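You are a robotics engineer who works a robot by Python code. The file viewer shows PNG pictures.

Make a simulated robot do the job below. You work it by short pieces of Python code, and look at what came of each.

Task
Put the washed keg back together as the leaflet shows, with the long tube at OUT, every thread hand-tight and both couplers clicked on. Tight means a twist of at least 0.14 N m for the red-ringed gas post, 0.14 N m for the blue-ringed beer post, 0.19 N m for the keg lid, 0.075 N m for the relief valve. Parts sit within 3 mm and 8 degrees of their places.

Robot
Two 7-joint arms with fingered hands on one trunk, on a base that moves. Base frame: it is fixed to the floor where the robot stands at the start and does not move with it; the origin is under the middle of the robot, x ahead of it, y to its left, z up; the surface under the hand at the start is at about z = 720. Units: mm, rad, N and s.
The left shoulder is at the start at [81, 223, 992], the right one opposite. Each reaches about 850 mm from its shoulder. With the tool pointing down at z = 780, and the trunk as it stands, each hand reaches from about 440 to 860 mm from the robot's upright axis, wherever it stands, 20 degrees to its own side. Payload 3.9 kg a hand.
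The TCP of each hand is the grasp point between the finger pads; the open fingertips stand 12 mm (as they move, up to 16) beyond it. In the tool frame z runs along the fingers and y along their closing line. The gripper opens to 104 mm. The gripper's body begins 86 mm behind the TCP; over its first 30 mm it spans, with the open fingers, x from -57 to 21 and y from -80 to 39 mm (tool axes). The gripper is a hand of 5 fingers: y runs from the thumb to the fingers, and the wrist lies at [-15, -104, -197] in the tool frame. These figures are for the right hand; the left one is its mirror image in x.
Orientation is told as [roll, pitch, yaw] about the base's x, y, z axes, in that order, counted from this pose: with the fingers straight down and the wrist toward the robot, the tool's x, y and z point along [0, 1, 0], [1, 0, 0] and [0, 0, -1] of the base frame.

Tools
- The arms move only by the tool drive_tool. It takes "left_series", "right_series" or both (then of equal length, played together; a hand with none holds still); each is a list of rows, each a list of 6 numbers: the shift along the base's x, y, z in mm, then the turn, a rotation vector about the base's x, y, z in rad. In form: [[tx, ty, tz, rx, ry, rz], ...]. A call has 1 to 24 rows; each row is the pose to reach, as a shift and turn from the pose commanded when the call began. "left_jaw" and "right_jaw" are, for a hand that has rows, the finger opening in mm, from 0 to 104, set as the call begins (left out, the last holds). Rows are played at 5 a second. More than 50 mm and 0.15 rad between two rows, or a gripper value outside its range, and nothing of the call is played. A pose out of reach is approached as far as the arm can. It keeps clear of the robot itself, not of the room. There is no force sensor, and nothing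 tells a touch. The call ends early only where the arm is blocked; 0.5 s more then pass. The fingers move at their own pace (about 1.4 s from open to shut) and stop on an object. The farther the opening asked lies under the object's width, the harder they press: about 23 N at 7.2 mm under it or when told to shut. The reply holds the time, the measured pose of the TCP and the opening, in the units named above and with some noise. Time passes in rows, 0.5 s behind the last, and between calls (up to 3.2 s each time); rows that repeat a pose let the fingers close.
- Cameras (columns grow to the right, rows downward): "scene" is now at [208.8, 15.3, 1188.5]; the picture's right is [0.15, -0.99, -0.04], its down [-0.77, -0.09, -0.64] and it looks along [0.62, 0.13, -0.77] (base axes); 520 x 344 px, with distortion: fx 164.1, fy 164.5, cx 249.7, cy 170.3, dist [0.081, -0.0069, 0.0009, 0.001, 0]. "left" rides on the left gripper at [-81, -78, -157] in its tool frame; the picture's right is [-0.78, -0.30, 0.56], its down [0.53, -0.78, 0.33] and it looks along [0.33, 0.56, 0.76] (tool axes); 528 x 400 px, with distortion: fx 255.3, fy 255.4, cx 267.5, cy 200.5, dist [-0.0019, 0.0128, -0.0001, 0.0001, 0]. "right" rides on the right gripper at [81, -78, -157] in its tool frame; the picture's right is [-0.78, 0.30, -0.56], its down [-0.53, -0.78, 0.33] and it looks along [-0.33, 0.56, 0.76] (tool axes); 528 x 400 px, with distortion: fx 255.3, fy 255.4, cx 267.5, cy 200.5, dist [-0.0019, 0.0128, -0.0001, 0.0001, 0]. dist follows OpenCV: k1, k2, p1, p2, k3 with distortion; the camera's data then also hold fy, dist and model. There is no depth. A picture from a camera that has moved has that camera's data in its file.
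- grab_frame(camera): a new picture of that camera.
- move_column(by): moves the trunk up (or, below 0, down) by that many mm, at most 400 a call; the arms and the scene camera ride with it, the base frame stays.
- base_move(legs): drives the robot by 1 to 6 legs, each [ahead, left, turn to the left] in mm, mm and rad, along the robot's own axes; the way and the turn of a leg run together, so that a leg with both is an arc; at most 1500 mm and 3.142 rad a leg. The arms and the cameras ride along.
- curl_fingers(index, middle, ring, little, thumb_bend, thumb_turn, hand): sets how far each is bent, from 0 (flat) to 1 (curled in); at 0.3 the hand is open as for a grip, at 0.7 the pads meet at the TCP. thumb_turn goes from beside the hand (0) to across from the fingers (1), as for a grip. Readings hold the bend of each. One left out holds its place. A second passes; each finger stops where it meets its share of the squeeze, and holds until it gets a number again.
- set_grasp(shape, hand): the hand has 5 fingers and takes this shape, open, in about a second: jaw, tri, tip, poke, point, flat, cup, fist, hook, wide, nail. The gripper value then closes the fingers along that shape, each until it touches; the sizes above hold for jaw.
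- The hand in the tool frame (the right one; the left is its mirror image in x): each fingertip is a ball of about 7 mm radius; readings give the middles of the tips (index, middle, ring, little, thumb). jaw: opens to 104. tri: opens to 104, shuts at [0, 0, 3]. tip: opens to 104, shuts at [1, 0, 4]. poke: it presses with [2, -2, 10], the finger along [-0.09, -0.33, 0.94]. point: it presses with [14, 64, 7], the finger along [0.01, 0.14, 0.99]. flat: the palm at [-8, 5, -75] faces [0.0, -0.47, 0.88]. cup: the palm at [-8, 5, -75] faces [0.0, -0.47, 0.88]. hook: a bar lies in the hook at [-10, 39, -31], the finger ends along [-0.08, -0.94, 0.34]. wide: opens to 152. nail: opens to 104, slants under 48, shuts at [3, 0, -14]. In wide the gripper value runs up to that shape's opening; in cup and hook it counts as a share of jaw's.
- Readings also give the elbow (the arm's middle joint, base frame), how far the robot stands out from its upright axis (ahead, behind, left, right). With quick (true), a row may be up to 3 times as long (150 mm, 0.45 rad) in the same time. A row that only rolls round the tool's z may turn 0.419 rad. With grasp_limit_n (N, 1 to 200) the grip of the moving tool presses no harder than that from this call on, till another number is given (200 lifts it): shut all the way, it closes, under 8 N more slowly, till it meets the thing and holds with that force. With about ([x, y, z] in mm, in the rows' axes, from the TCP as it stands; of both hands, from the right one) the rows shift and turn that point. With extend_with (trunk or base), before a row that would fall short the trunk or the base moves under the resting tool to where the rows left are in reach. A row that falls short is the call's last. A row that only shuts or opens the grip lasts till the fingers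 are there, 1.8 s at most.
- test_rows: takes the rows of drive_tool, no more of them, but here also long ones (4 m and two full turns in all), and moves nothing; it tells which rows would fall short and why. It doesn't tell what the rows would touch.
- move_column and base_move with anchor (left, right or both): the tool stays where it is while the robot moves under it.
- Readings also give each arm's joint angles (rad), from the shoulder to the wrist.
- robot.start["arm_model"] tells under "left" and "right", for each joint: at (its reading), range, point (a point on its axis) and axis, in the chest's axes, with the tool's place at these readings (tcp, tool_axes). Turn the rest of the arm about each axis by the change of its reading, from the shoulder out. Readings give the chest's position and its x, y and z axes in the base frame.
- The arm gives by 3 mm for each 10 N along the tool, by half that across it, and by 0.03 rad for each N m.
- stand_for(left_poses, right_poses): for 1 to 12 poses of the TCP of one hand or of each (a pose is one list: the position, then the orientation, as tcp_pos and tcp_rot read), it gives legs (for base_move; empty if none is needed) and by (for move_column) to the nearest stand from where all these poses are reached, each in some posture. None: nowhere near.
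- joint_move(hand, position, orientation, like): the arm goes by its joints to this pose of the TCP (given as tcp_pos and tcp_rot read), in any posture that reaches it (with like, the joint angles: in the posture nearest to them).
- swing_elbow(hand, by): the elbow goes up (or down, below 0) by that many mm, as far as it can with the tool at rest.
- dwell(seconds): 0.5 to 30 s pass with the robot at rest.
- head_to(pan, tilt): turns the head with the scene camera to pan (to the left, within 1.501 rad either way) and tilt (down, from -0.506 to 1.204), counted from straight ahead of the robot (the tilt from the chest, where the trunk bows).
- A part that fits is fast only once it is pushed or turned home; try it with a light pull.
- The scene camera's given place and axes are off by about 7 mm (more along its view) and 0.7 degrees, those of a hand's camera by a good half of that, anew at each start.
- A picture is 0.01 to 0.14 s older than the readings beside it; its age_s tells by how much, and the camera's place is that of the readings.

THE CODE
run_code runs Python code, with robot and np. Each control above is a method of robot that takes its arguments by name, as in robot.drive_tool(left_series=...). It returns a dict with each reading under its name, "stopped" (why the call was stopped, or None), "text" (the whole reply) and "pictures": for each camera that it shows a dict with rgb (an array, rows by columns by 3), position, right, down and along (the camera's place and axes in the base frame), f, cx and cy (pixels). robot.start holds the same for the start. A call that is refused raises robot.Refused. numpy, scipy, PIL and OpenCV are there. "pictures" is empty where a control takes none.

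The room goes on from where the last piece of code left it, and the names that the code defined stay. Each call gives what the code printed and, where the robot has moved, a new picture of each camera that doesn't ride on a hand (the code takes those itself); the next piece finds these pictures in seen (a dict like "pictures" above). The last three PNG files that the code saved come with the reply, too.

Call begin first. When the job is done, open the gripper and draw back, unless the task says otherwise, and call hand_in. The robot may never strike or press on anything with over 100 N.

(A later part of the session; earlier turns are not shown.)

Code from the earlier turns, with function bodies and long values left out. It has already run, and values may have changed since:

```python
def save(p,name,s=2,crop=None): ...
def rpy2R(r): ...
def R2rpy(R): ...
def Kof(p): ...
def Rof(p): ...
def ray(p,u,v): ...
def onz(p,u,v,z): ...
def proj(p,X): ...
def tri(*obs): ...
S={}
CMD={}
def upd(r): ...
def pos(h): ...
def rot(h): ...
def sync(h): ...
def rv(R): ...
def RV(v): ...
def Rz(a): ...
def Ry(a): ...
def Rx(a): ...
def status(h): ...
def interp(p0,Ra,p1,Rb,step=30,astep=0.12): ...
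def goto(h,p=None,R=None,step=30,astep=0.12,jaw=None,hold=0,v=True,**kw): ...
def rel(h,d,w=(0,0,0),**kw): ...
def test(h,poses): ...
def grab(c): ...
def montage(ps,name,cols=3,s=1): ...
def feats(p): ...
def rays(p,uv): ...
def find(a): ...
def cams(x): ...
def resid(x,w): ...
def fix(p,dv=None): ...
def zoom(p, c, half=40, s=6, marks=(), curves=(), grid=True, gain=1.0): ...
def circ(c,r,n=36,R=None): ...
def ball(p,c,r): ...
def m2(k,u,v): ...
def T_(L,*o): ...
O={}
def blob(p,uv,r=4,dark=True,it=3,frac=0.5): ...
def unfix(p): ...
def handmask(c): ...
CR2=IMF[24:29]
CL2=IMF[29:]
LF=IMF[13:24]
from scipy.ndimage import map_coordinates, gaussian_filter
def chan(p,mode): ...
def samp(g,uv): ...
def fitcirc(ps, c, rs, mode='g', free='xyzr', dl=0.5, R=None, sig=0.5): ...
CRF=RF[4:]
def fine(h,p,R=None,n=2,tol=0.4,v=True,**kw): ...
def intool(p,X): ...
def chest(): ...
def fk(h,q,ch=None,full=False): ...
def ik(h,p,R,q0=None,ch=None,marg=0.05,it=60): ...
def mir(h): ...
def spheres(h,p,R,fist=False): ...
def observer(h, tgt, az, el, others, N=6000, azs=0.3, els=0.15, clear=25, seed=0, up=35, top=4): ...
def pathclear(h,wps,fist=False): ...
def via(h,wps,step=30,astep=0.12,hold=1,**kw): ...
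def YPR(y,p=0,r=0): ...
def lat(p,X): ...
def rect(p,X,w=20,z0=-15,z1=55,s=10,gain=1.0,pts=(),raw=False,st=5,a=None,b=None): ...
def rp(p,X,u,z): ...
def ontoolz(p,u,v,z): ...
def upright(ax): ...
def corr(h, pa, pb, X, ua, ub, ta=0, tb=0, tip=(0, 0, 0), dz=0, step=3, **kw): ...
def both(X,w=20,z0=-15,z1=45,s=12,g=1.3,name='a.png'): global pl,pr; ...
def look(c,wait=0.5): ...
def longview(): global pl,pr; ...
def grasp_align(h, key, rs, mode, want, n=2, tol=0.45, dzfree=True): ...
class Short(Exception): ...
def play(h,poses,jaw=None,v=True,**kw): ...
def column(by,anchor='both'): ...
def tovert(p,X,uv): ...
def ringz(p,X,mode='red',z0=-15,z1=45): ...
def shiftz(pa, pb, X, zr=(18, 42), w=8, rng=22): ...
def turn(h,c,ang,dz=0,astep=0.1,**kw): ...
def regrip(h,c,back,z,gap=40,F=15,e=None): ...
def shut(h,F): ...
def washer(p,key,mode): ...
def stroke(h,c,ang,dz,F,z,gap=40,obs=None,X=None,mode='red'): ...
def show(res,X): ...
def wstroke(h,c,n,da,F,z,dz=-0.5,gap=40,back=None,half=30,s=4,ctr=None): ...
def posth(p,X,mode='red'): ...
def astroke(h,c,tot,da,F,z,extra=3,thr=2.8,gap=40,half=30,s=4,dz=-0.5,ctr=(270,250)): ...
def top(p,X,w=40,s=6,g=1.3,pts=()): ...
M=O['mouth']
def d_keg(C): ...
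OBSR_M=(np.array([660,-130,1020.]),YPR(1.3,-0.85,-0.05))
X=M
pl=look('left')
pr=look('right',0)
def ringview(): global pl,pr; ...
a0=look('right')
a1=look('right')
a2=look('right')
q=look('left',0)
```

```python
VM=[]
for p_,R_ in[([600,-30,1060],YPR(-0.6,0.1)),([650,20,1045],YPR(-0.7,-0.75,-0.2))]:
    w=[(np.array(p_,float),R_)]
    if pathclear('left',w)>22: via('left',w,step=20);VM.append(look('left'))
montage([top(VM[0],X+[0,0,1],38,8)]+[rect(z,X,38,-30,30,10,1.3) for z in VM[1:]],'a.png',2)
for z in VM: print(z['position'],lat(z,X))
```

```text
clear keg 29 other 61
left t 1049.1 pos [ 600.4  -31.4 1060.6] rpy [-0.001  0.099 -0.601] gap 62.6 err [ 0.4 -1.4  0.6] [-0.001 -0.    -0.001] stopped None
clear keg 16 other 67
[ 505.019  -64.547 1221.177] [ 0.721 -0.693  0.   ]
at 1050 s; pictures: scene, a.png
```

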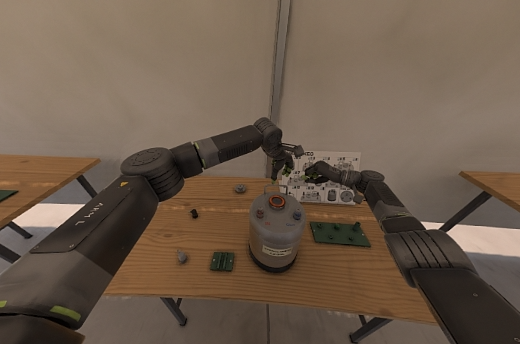

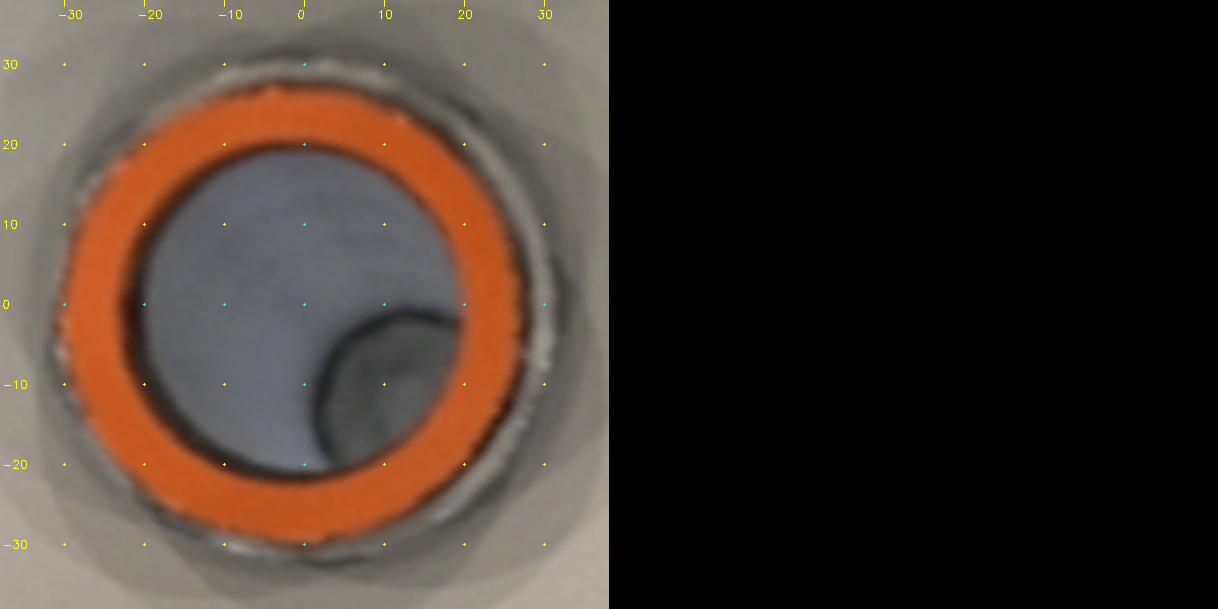

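```python
via('left',[([540,0,1065],YPR(-0.6))])
upd(robot.set_grasp(shape='poke',hand='left'))
q=look('left');print(q['tips'],S['left_bend'])
u=np.array([-0.69,0.72,0]);Rg=YPR(-0.6)
tipc=np.array([-2.5,0.3,3.4])
Tg=M+u*28+[0,0,4+7+8]-Rg@tipc
via('left',[(Tg+[0,0,25],Rg),(Tg,Rg)],step=8)
ringview()
print(pl['tcp']+pl['R']@pl['tips'][0]-M)
```

```text
left t 1050.8 pos [ 538.     0.5 1067.1] rpy [ 0.001  0.    -0.596] gap 62.6 err [-2.   0.5  2.1] [ 0.001 -0.001  0.004] stopped None
[[ -3.    0.9   3.4]
 [  8.7  -3.2 -47.5]
 [ 25.7  -6.7 -55.1]
 [ 37.2  -9.1 -61.9]
 [ -5.9  -3.2 -41.3]] [0.71, 0.93, 0.95, 0.96, 1.0, 1.0]
left t 1055.1 pos [ 519.3   -9.4 1014.2] rpy [ 0.001  0.002 -0.597] gap 0.2 err [-1.1 -2.2  0.8] [0.002 0.001 0.003] stopped None
[-21.372  18.423  19.468]
at 1056 s; pictures: scene, a.png
```

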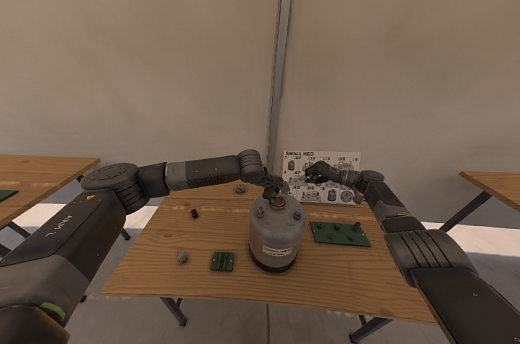

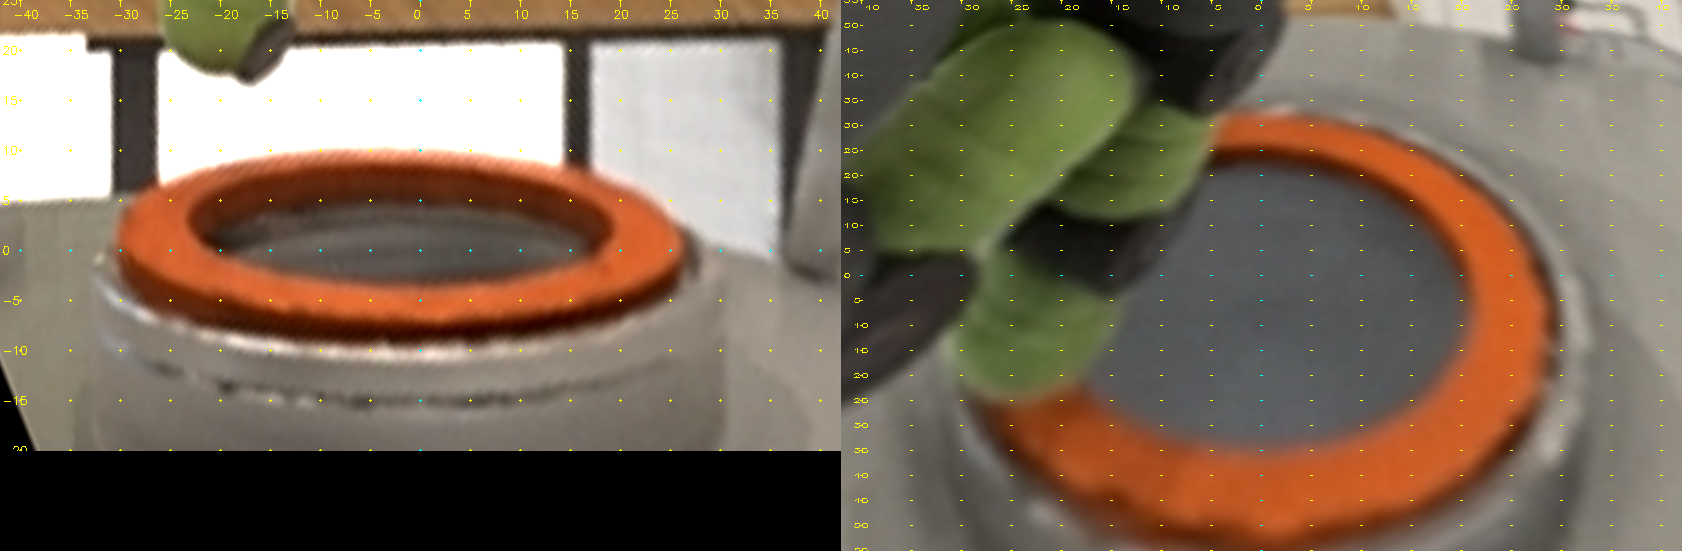

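```python
cw=CMD['left'][0]+Rg@tipc;Rg=YPR(-0.7,-0.4)
cw=cw+[0.8,0.8,0]
via('left',[(cw-Rg@tipc,Rg)],astep=0.06)
rel('left',[0,0,-7],step=2,hold=1)
ringview();print(pl['tcp']+pl['R']@pl['tips'][0]-M)
```

```text
left t 1057.6 pos [ 519.8   -6.3 1015.4] rpy [ 0.    -0.401 -0.702] gap 0.2 err [-0.7 -0.6  2.4] [-0.001 -0.001 -0.002] stopped None
left t 1058.9 pos [ 519.1   -7.1 1007.7] rpy [ 0.    -0.401 -0.702] gap 0.2 err [-1.4 -1.4  1.7] [-0.001 -0.001 -0.002] stopped None
[-22.988  20.867  13.164]
at 1059 s; pictures: scene, a.png
```

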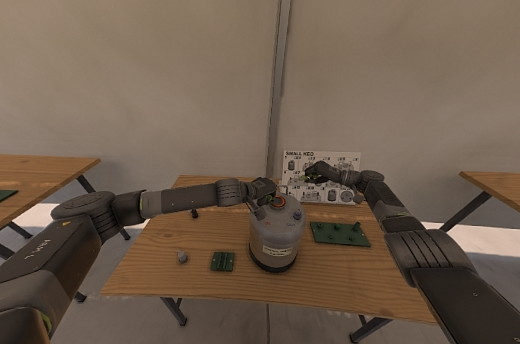

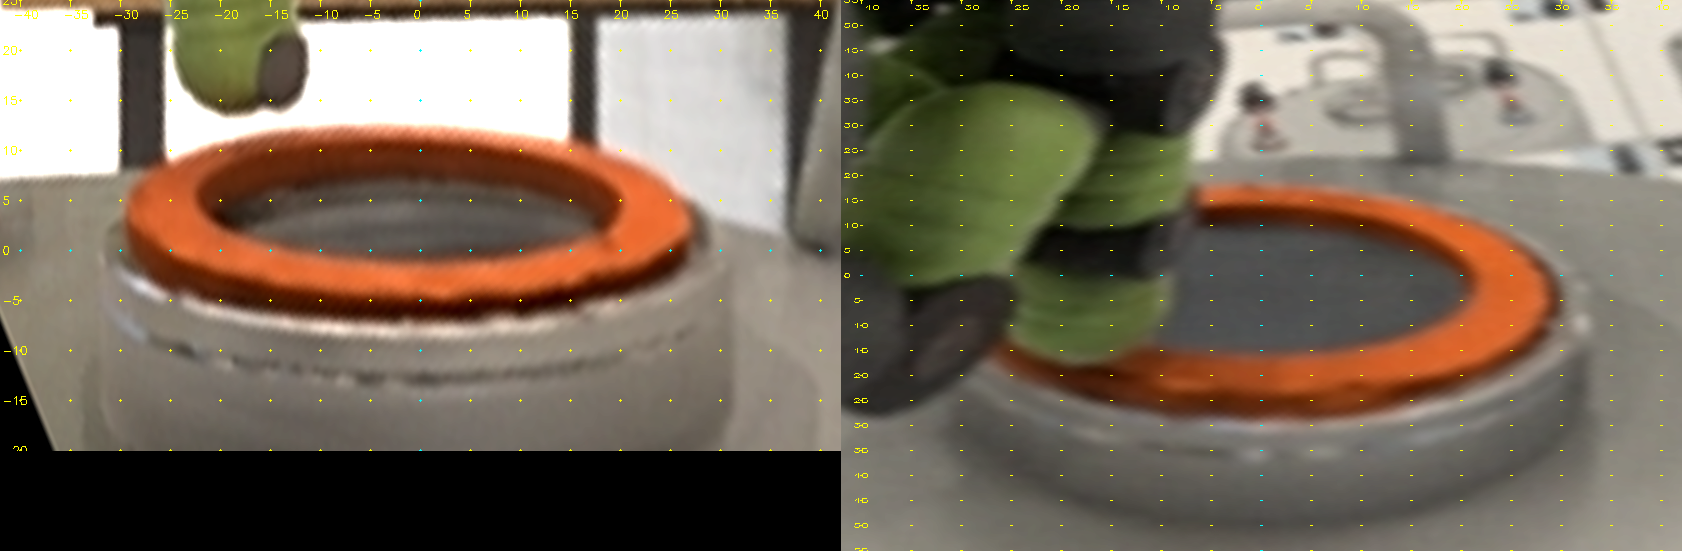

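```python
rel('left',[0,0,-4.5],step=1.5,hold=1);a0=look('right')
rel('left',-u*3.5+[0,0,-0.7],step=0.7,hold=1);a1=look('right')
rel('left',[0,0,15],step=4);a2=look('right');q=look('left',0)
montage([rect(z,X,42,-20,25,9,1.3) for z in(a0,a1,a2)]+[rect(q,X,42,-30,25,9,1.3)],'a.png',2)
```

```text
left t 1060.5 pos [ 518.2   -6.2 1003.7] rpy [ 0.    -0.402 -0.702] gap 0.2 err [-2.3 -0.5  2.2] [-0.001 -0.002 -0.002] stopped None
left t 1063.0 pos [ 523.5   -7.9 1003.6] rpy [ 0.001 -0.401 -0.701] gap 0.2 err [0.6 0.3 2.8] [ 0.    -0.001 -0.001] stopped None
left t 1064.7 pos [ 522.9   -8.5 1017.8] rpy [-0.001 -0.398 -0.7  ] gap 0.2 err [ 0.  -0.3  2. ] [ 0.001  0.002 -0.   ] stopped None
at 1065 s; pictures: scene, a.png
```

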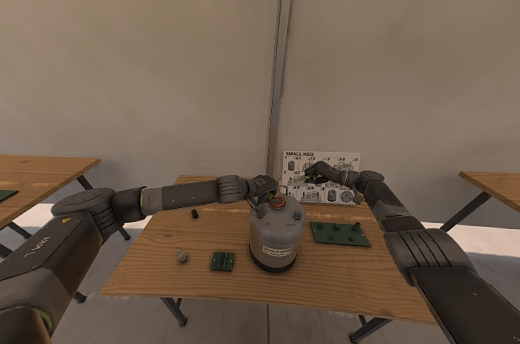

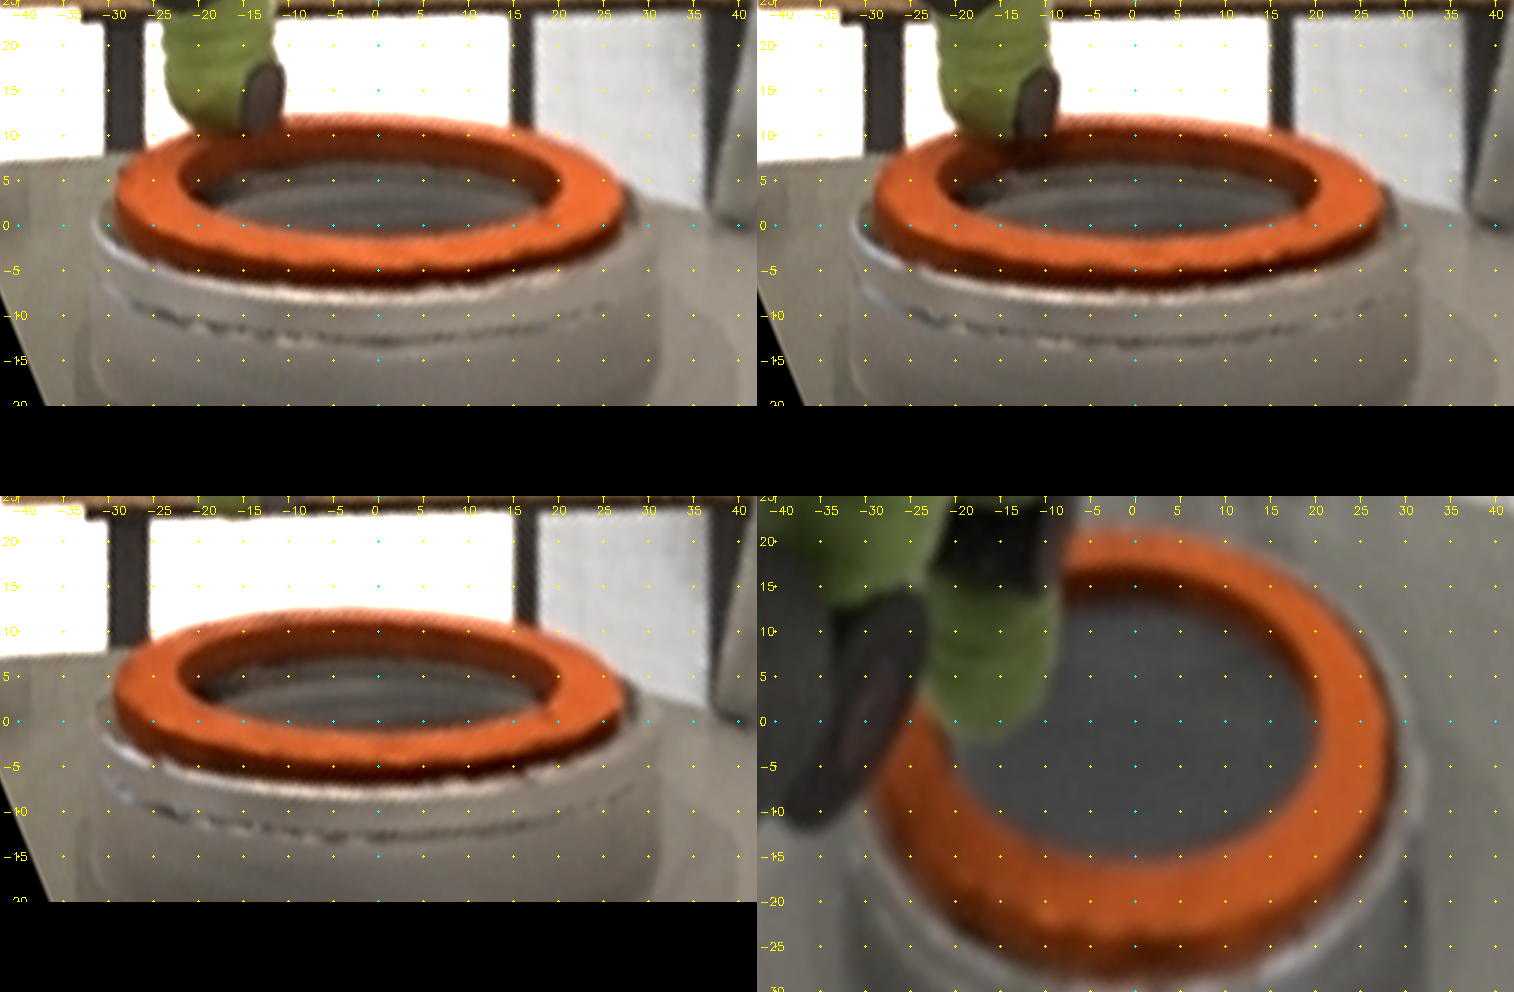

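```python
rel('left',[0,0,20],step=8,v=False)
Rg=YPR(0.6,-0.25)
def ballat(r,h): return (M+u*r+[0,0,h]-Rg@tipc,Rg)
w=[ballat(42,40),ballat(42,6.0)]
test('left',w);pathclear('left',w)
via('left',w[:1],astep=0.1);via('left',w[1:],step=5)
pl=look('left');pr=look('right',0);b=pl['tcp']+pl['R']@np.array([-2.8,0.6,3.4])-M;print(b,b@u)
montage([rect(pr,X,45,-20,25,9,1.3),top(pl,X+[0,0,3],50,5)],'a.png',2)
```

```text
every row is in reach
left fingertips at the last pose, as now bent (base frame): [[507.0, 0.0, 999.0], [489.0, 1.0, 1047.0], [475.0, 10.0, 1053.0], [465.0, 19.0, 1059.0], [498.0, -12.0, 1040.0]]
clear keg -7 other 99
left t 1069.6 pos [ 506.6    1.  1035.9] rpy [-0.001 -0.254  0.6  ] gap 0.2 err [-0.7 -1.1  1.7] [ 0.001 -0.004 -0.   ] stopped None
left t 1071.5 pos [ 506.5    2.7 1001.1] rpy [-0.001 -0.254  0.6  ] gap 0.2 err [-0.8  0.6  0.9] [ 0.001 -0.004 -0.   ] stopped None
[-30.075  30.131   7.027] 42.44555105293694
at 1072 s; pictures: scene, a.png
```

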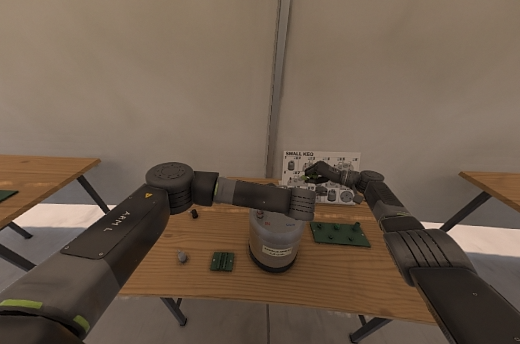

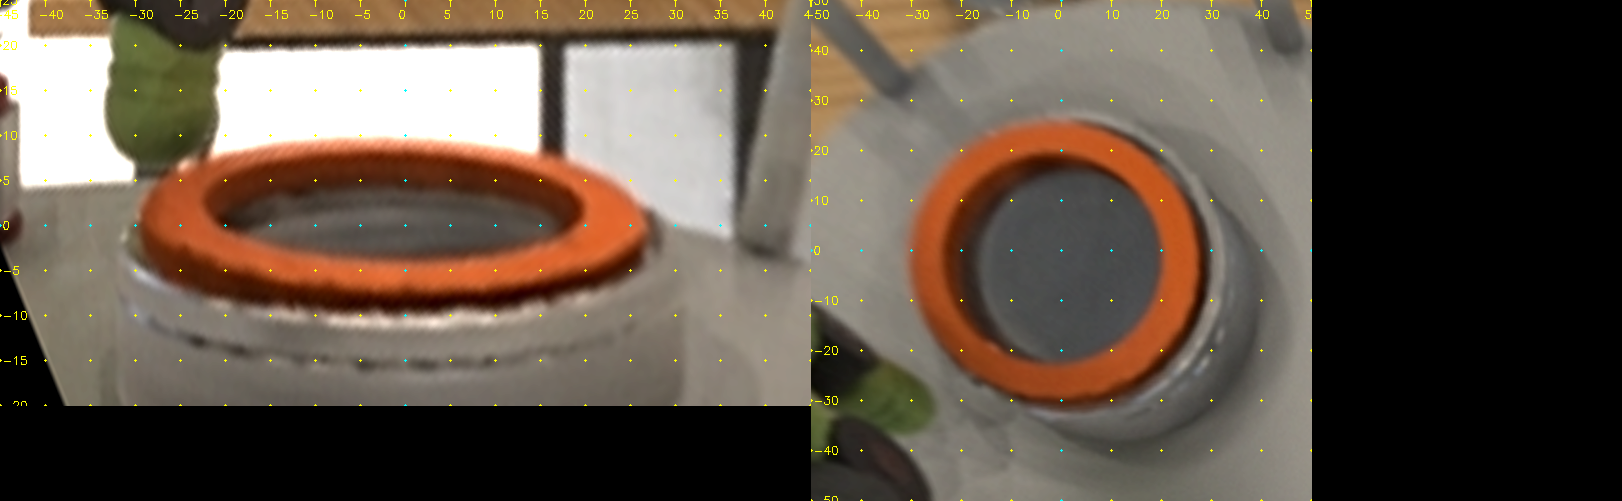

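```python
rel('left',[0,0,-2],v=False);rel('left',-u*3.5,step=1.2,hold=1,v=False);ims=[]
def farz(a):
    im,us,zs=rect(a,X,8,-14,16,10,raw=True);c=chan({'rgb':im},'red').mean(1);k=np.where(c>45)[0];g=np.gradient(gaussian_filter(im.mean((1,2)),2))
    return round(zs[k[0]],1),round(zs[k[-1]],1),round(zs[k[0]]-zs[k[-1]],1)
for i in range(5):
    rel('left',-u*1.2,step=0.6,hold=1,v=False);a=look('right');q=look('left',0);b=q['tcp']+q['R']@np.array([-2.8,0.6,3.4])-M
    f=farz(a);print(b,b@u,f);ims.append(rect(a,X,42,-18,20,8,1.3))
    if i==0:f0=f
    if f[2]<f0[2]-1.2:break
montage(ims,'a.png',2)
```

```text
[-27.088  25.493   5.485] 37.04529623806531 (np.float64(9.7), np.float64(-7.7), np.float64(17.4))
[-27.101  25.6     5.587] 37.132105759022274 (np.float64(9.7), np.float64(-7.7), np.float64(17.4))
[-25.076  23.456   6.275] 34.190419068661186 (np.float64(7.6), np.float64(-8.1), np.float64(15.7))
at 1077 s; pictures: scene, a.png
```

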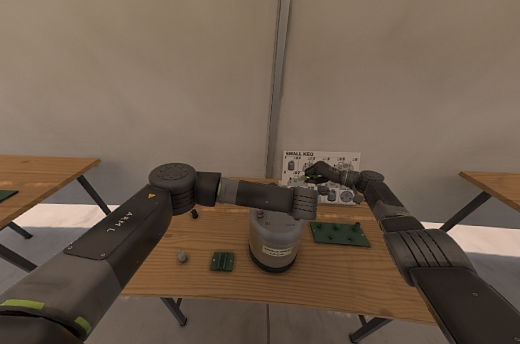

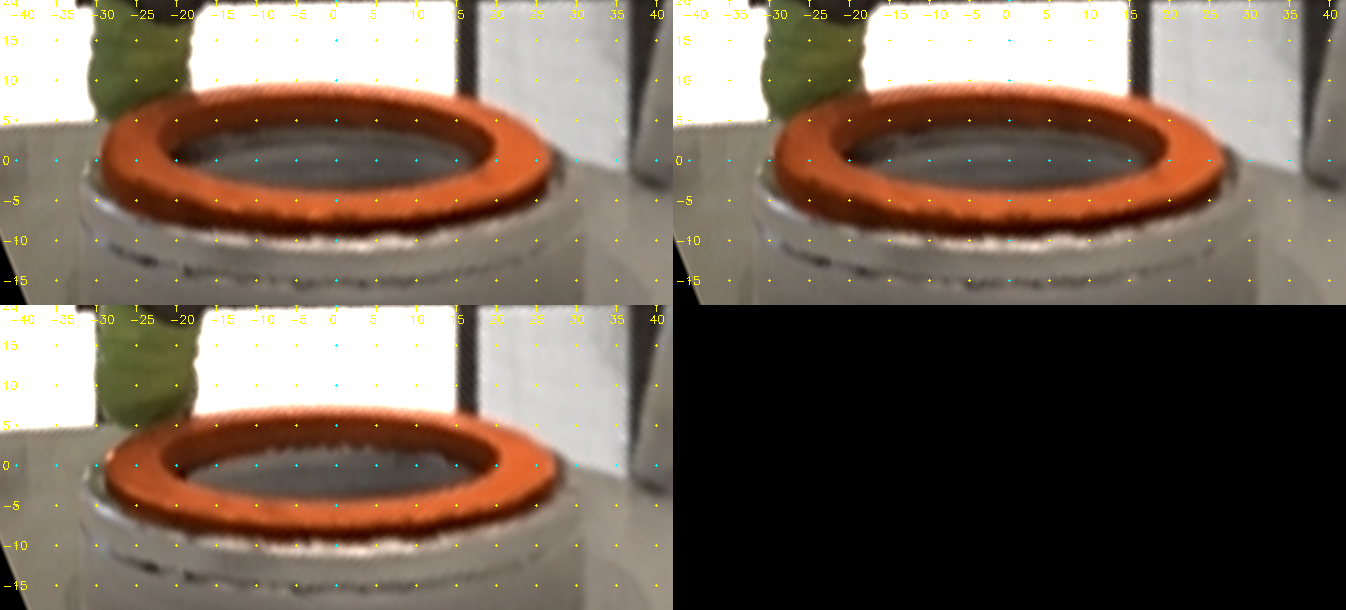

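```python
rel('left',u*4+[0,0,3],step=2,v=False);rel('left',[0,0,50],step=10,v=False)
via('left',[([540,0,1070],YPR(-0.2)),([600,-30,1060],YPR(-0.6,0.1))])
q=look('left');a=look('right',0)
montage([top(q,X+[0,0,1],38,7),rect(a,X,42,-25,25,9,1.3)],'a.png',2)
L=O['lid']
montage([rect(z,[L[0],L[1],720],42,-25,55,5,1.6) for z in(CL2[0],CL2[2],CL2[4],CL2[5],CR2[2])]+[top(LF[7],L,42,5,1.6),top(CRF[6],L,42,5,1.6),top(CL2[5],L,42,5,1.6)],'b.png',4)
```

```text
left t 1082.7 pos [ 597.1  -31.1 1062.2] rpy [ 0.     0.101 -0.598] gap 0.2 err [-2.9 -1.1  2.2] [0.001 0.001 0.002] stopped None
at 1083 s; pictures: scene, a.png, b.png
```

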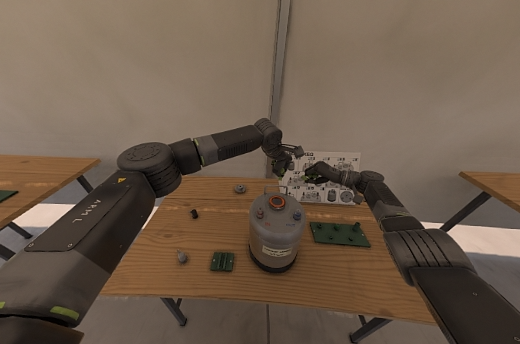

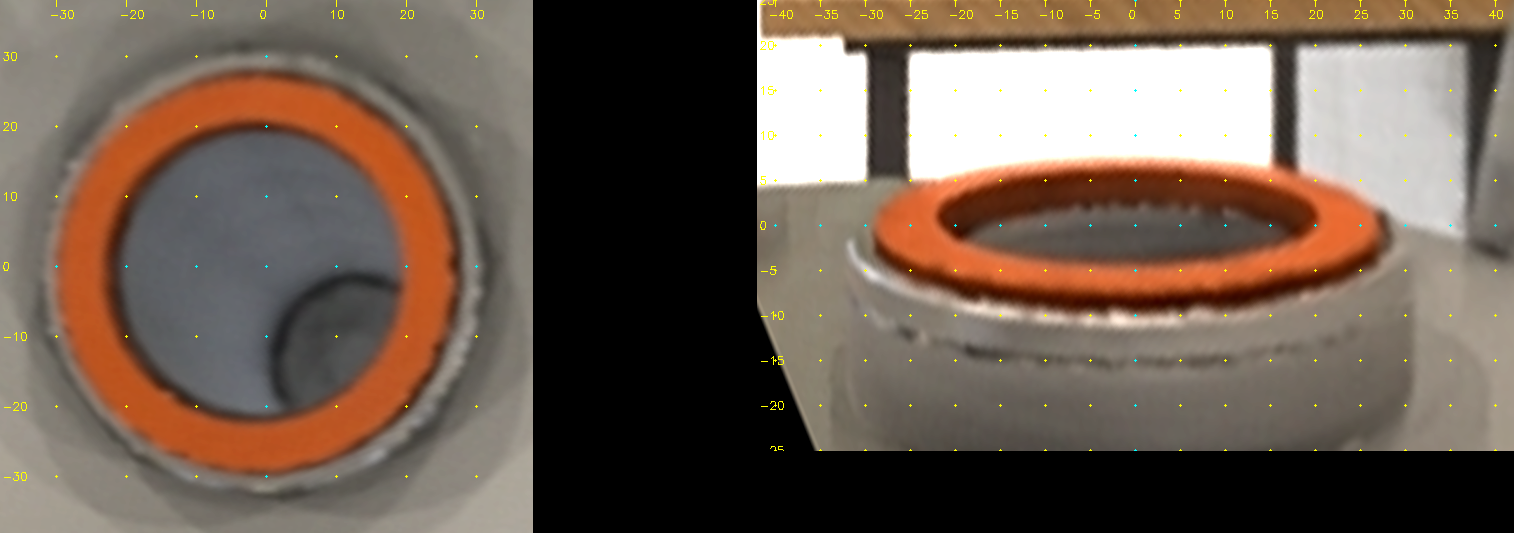

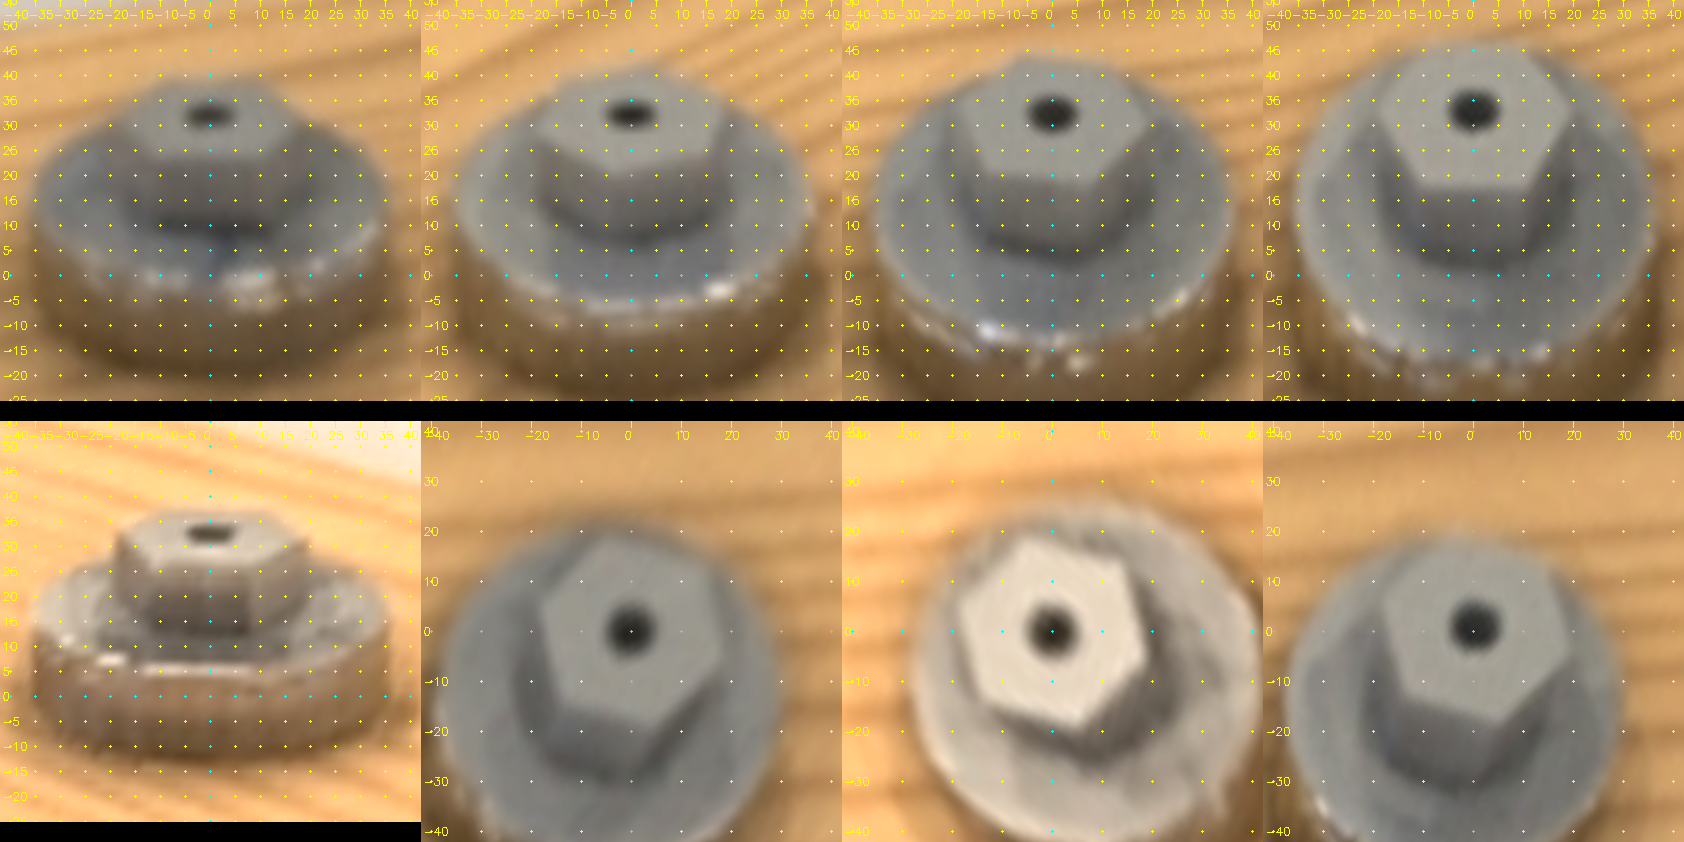

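```python
via('left',[([600,60,1080],YPR(-0.6)),([620,240,1050],YPR(-0.3)),([680,240,920],YPR(-0.26))])
via('right',[([650,-230,1050],YPR(1.1,-0.7)),([620,-330,960],YPR(0.5,-0.4))])
upd(robot.set_grasp(shape='tri',hand='left'))
Rg=YPR(-0.26)
for by in(-200,-60):
    column(by);sc=grab('scene');print(S['chest position'],S['chest axes'][0],sc['position'],S['left_elbow'],S['right_elbow'])
test('left',[(L+[0,0,60],Rg),(L+[0,0,-2],Rg)])
```

```text
left t 1087.9 pos [681.5 240.8 921.1] rpy [-0.003 -0.001 -0.26 ] gap 0.2 err [1.5 0.8 1.1] [-0.003 -0.    -0.   ] stopped None
right t 1090.3 pos [ 617.7 -332.3  960. ] rpy [-0.001 -0.401  0.501] gap 0.0 err [-2.3 -2.3  0. ] [-0.    -0.001  0.001] stopped None
column None [-151.0, 240.0] [679.5 240.5 922.4] [ 617.8 -330.5  961.8]
[30.9, -1.0, 1032.4] [0.9792, 0.0001, -0.2028] [ 186.2   14.4 1228. ] [320.9, 427.9, 1059.4] [213.9, -507.7, 957.1]
column None [-91.0, 300.0] [679.4 239.5 922.9] [ 618.  -330.8  961.9]
[63.6, -0.3, 961.6] [0.9485, 0.0002, -0.3168] [ 241.4   14.5 1136.5] [342.2, 432.7, 1012.1] [252.6, -509.2, 911.2]
left hand would fall short: row 1, 2 (row 1: the arm is stretched; short by 47.0 mm and 0.0 rad; no clear posture reaches the last pose from here; it does with the base 100.0 mm ahead and 0.0 to the left; it does with the tool turned by [-0.14, -0.506, 0.0] rad about the base axes; with extend_with the robot looks for a place from which the rows are in reach)
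left fingertips at the last pose, as now bent (base frame): [[912.0, 169.0, 745.0], [918.0, 184.0, 744.0], [858.0, 217.0, 803.0], [860.0, 228.0, 810.0], [801.0, 206.0, 747.0]]
at 1097 s; pictures: scene
```

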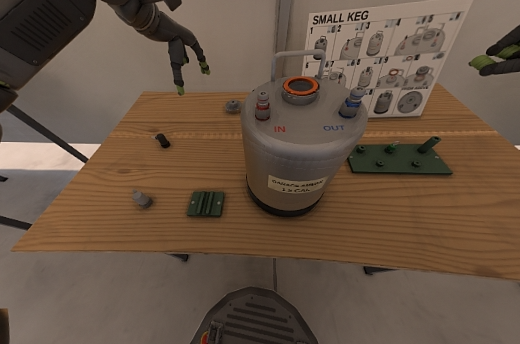

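```python
upd(robot.head_to(pan=0.0,tilt=1.1));sc=grab('scene')
im=zoom(sc,(260,172),260,2,curves=[proj(sc,circ([0,0,0],r_,60)) for r_ in(300,400)]+[proj(sc,[[x_,y_,720] for x_ in(150,200,290) for y_ in range(-400,401,20)])],grid=False,gain=1.5)[176:864]
montage([im],'a.png',1,1.3);print(sc['position'],sc['along'])
upd(robot.head_to(pan=0.161,tilt=0.632));
```

```text
[ 204.9   -0.7 1108.3] [ 0.148 -0.    -0.989]
at 1102 s; pictures: scene, a.png
```

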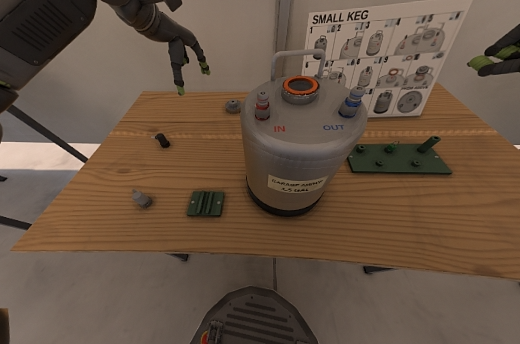

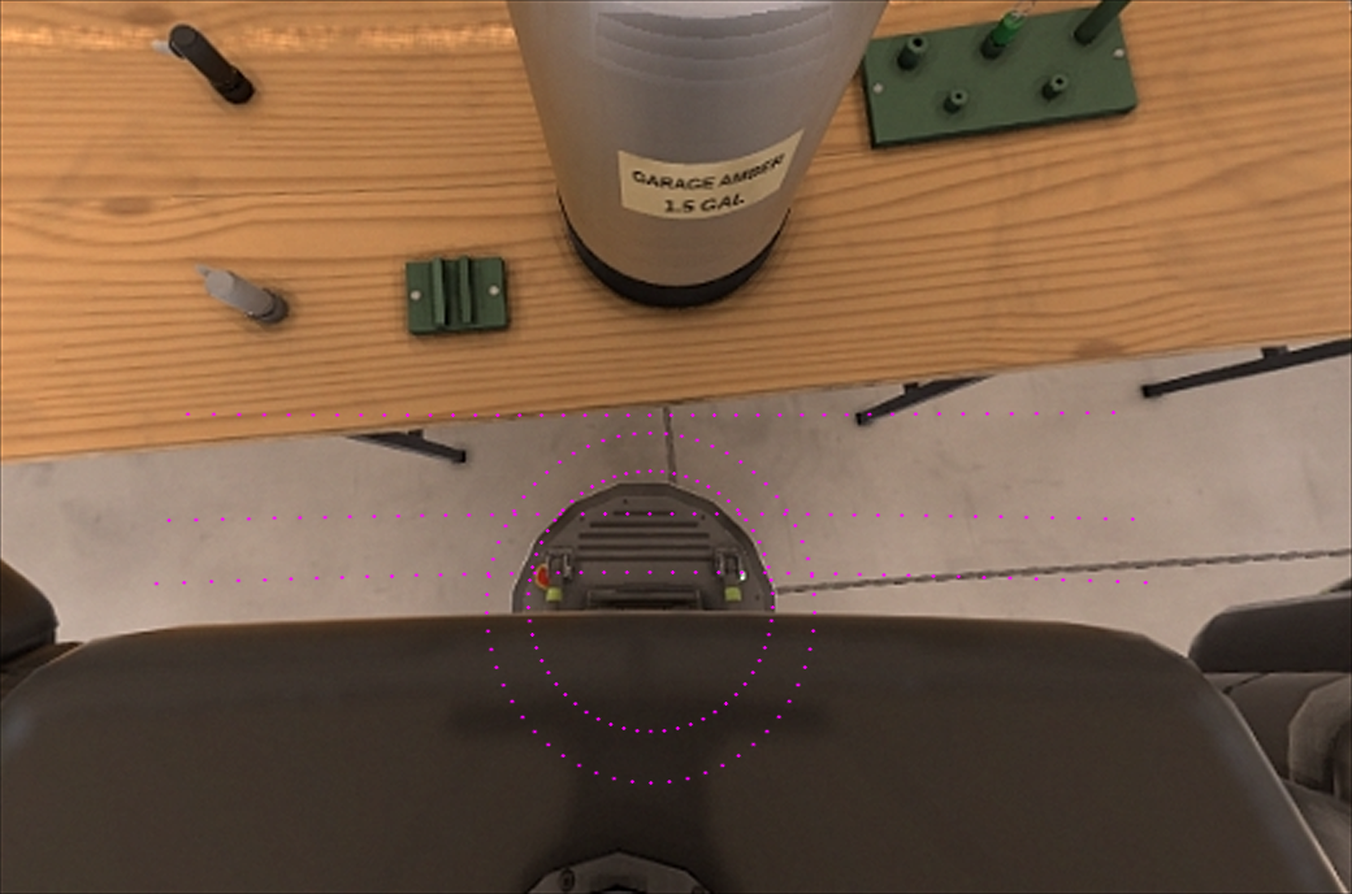

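```python
r=upd(robot.base_move(legs=[[80,0,0]]));sync('left');sync('right');print(r['stopped'],S['robot x, y, heading'],pos('left'),S['chest position'])
test('left',[(L+[0,0,45],Rg),(L+[0,0,-2],Rg)])
```

```text
None [81.5, 2.7, 0.001] [759.2 238.7 921.1] [144.1, -0.2, 961.1]
every row is in reach
left fingertips at the last pose, as now bent (base frame): [[912.0, 170.0, 747.0], [918.0, 185.0, 746.0], [858.0, 218.0, 805.0], [860.0, 229.0, 812.0], [801.0, 206.0, 749.0]]
at 1106 s; pictures: scene
```

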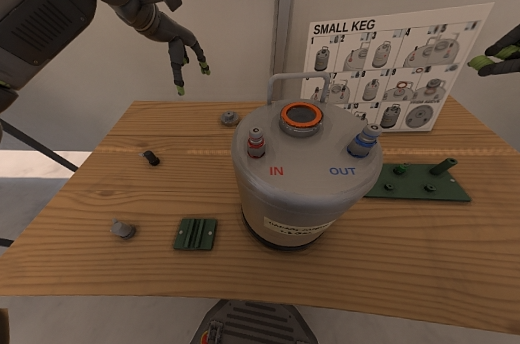

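```python
via('left',[(L+[-30,10,90],Rg),(L+[0,0,45],Rg),(L+[0,0,25],Rg)],step=15,jaw=54)
p,X=grasp_align('left','lid',[(4.9,1)],'g',[0,0,22],n=1)
print(S['left_finger_gap'],S['left_elbow'])
montage([zoom(p,proj(p,X),60,5,marks=[proj(p,p['tcp'])],curves=[proj(p,circ(X,4.9,12))],gain=1.4),top(p,X,40,7,1.5)],'a.png',2)
```

```text
left t 1112.0 pos [859.7 192.9 777.4] rpy [-0.003 -0.001 -0.26 ] gap 54.1 err [1.6 2.  0.3] [-0.003 -0.    -0.   ] stopped None
  seen [857.2   190.709 752.099] score 2.9 tool [-1.716 -0.206 26.125]
  seen [856.705 191.064 752.099] score 2.9 tool [-0.644  0.036 20.161]
54.1 [477.9, 352.0, 946.9]
at 1114 s; pictures: scene, a.png
```

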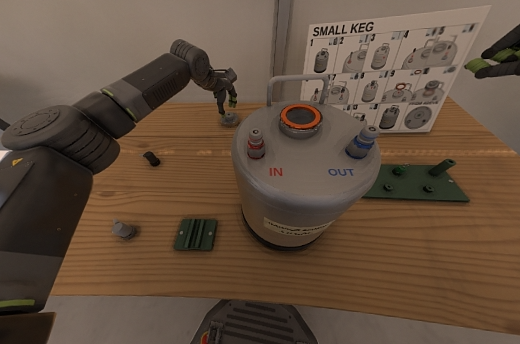

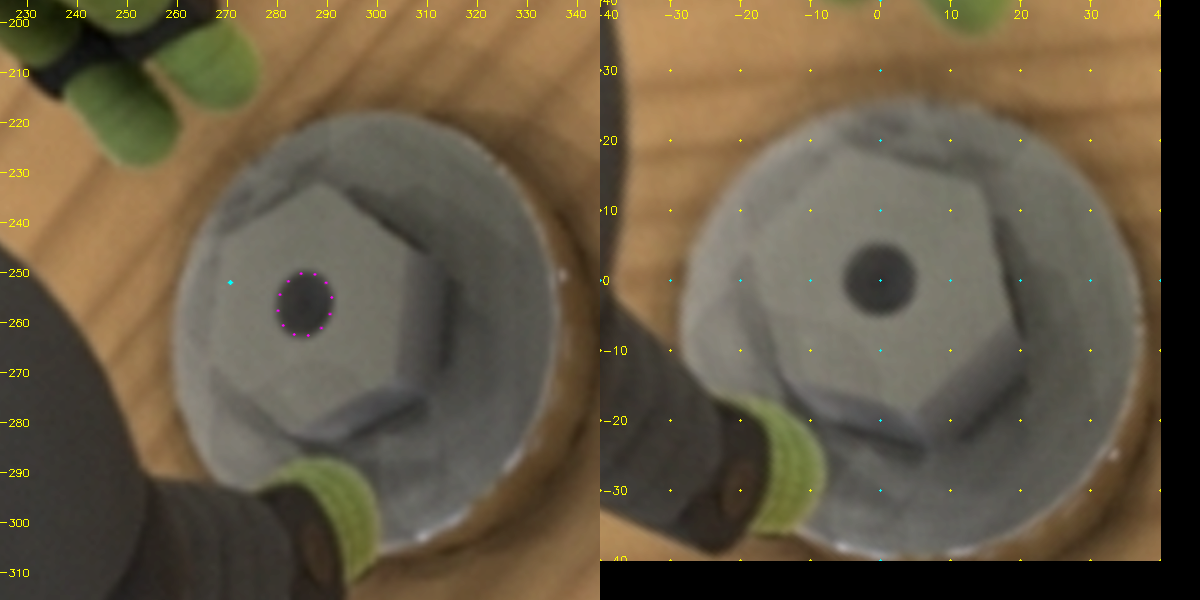

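```python
O['lid']=X
p0,X=grasp_align('left','lid',[(4.9,1)],'g',[0,-0.3,-1.5],n=3,tol=0.8)
rel('left',[0,0,0],jaw=0,hold=4,grasp_limit_n=12)
p1=look('left');print(p1['tips'][[0,1,4]])
rel('left',[-3,0,20],step=4,hold=1)
p2=look('left');print(p2['tips'][[0,1,4]])
montage([zoom(q,(280,255),60,4,marks=[proj(q,q['tcp'])],gain=1.4) for q in(p0,p1,p2)],'a.png',3)
```

```text
seen [856.686 191.104 752.099] score 2.9 tool [-0.6    0.017 20.152]
  seen [857.145 190.896 752.099] score 2.7 tool [ 1.14  -0.612 -1.373]
  seen [858.813 190.613 752.099] score 2.5 tool [ 1.045  0.57  -0.075]
  seen [858.084 191.14  752.099] score 2.4 tool [-0.61  -0.284 -1.859]
left t 1120.2 pos [858.8 192.4 751.2] rpy [-0.003 -0.003 -0.26 ] gap 31.4 err [0.3 2.2 1.1] [-0.004 -0.002 -0.   ] stopped None
[[ -8.6  20.7   3.3]
 [  8.2  23.9   2.1]
 [ -0.1 -22.1   2.8]]
left t 1122.4 pos [853.1 191.8 769.9] rpy [-0.003 -0.001 -0.26 ] gap 30.6 err [-2.4  1.6 -0.2] [-0.003 -0.    -0.   ] stopped None
[[ -8.8  22.2   5.2]
 [  7.5  23.5   2.4]
 [ -0.1 -22.1   2.8]]
at 1123 s; pictures: scene, a.png
```

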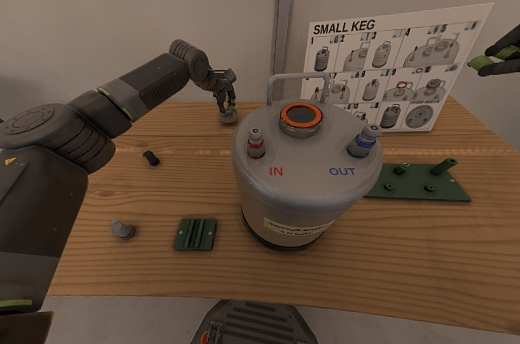

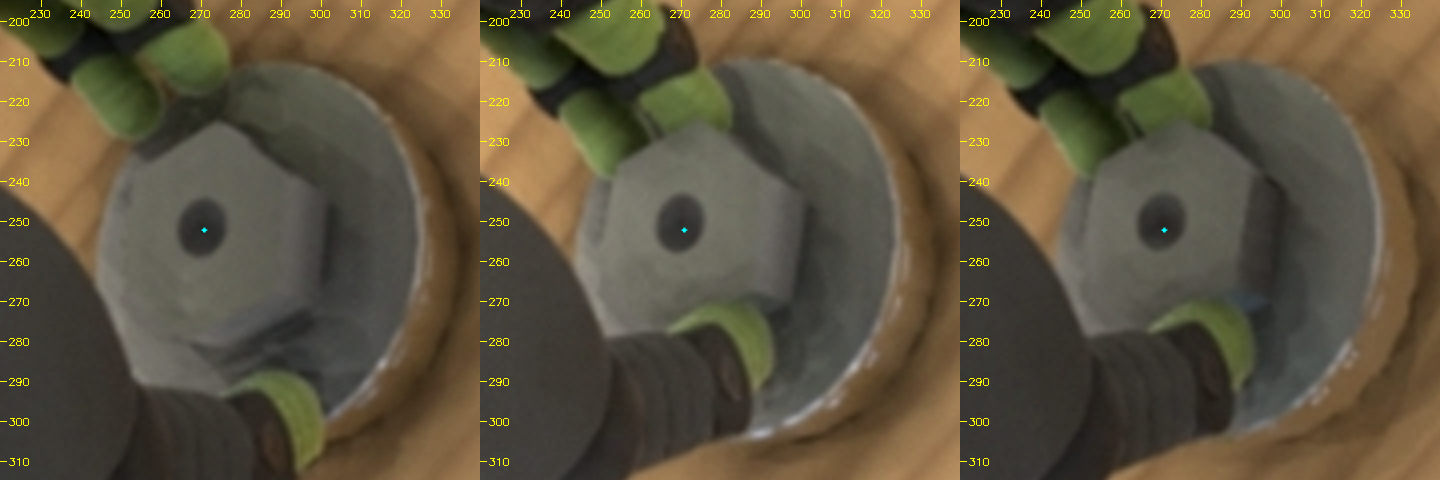

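```python
via('left',[([800,230,830],Rg),([720,250,860],Rg)],step=15)
r=upd(robot.base_move(legs=[[-81,-3,0]]));sync('left');sync('right');print(r['stopped'],S['robot x, y, heading'],pos('left'),S['left_finger_gap'])
via('left',[([600,230,960],Rg)],step=15)
column(240)
w=[([640,-260,1040],YPR(1.0,-0.65)),([650,-220,1060],YPR(1.2,-0.75)),OBSR_M]
if pathclear('right',w,True)>30: via('right',w)
Rg=YPR(-0.5)
w=[([560,200,1090],Rg),(M+[0,0,100],Rg),(M+[0,0,55],Rg)]
if pathclear('left',w)>10: via('left',w,step=15)
X=M;pl=look('left');pr=look('right',0)
montage([rect(pr,X,50,-25,65,8,1.3),rect(pl,X,50,-70,110,8,1.4)[::2]],'a.png',2);print(lat(pl,X),lat(pr,X),pl['tips'][[0,1,4]])
```

```text
left t 1126.0 pos [719.8 253.1 859.8] rpy [-0.003 -0.003 -0.26 ] gap 30.6 err [-0.2  3.1 -0.2] [-0.004 -0.002 -0.   ] stopped None
None [-4.1, -3.9, -0.0] [639.4 250.1 859.5] 30.5
left t 1129.9 pos [599.  230.7 961. ] rpy [-0.003 -0.001 -0.26 ] gap 30.5 err [-1.   0.7  1. ] [-0.003 -0.    -0.   ] stopped None
column None [-330.0, 62.0] [599.  231.4 958. ] [ 617.4 -334.7  960.1]
clear keg 61 other 295
right t 1137.7 pos [ 658.1 -127.7 1019.5] rpy [-0.054 -0.847  1.303] gap 0.0 err [-1.9  2.3 -0.5] [-0.004 -0.002 -0.   ] stopped None
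clear keg 42 other 87
left t 1144.6 pos [ 537.4  -31.3 1048.2] rpy [ 0.001  0.003 -0.498] gap 30.1 err [-1.2 -1.7  2.2] [0.002 0.002 0.002] stopped None
[ 0.327 -0.945  0.   ] [ 1.    -0.029  0.   ] [[ -8.2  20.6   4.5]
 [  7.8  22.4   1.5]
 [ -0.6 -21.8   2.6]]
at 1145 s; pictures: scene, a.png
```

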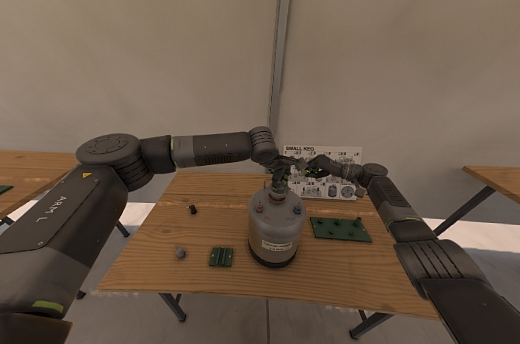

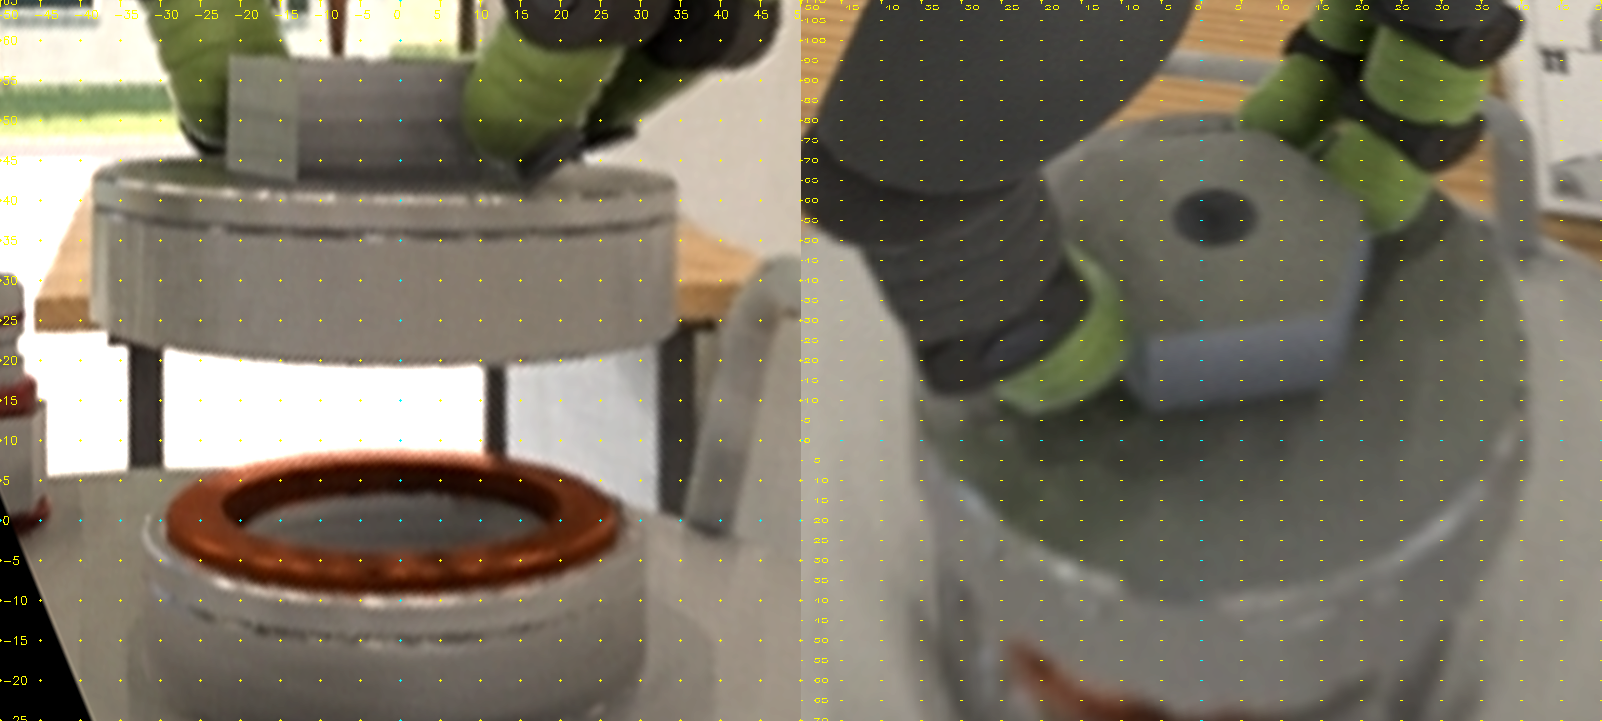

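```python
Bt=np.array([0,0,31.])
corr('left',pl,pr,X,2.8,-1.6,-0.04,0.02,Bt,dz=-17,step=3)
def lidview():
    global pl,pr
    pl=look('left');pr=look('right',0)
    montage([rect(pr,X,45,-25,48,10,1.3),rect(pl,X,45,-90,70,9,1.5)[::2]],'a.png',2)
lidview()
```

```text
shift [1.703 3.553] turn [ 0.05  -0.021  0.   ]
left t 1147.3 pos [ 537.7  -28.2 1029.5] rpy [ 0.055  0.01  -0.497] gap 29.8 err [-1.9 -0.6  0.5] [0.003 0.004 0.003] stopped None
at 1148 s; pictures: scene, a.png
```

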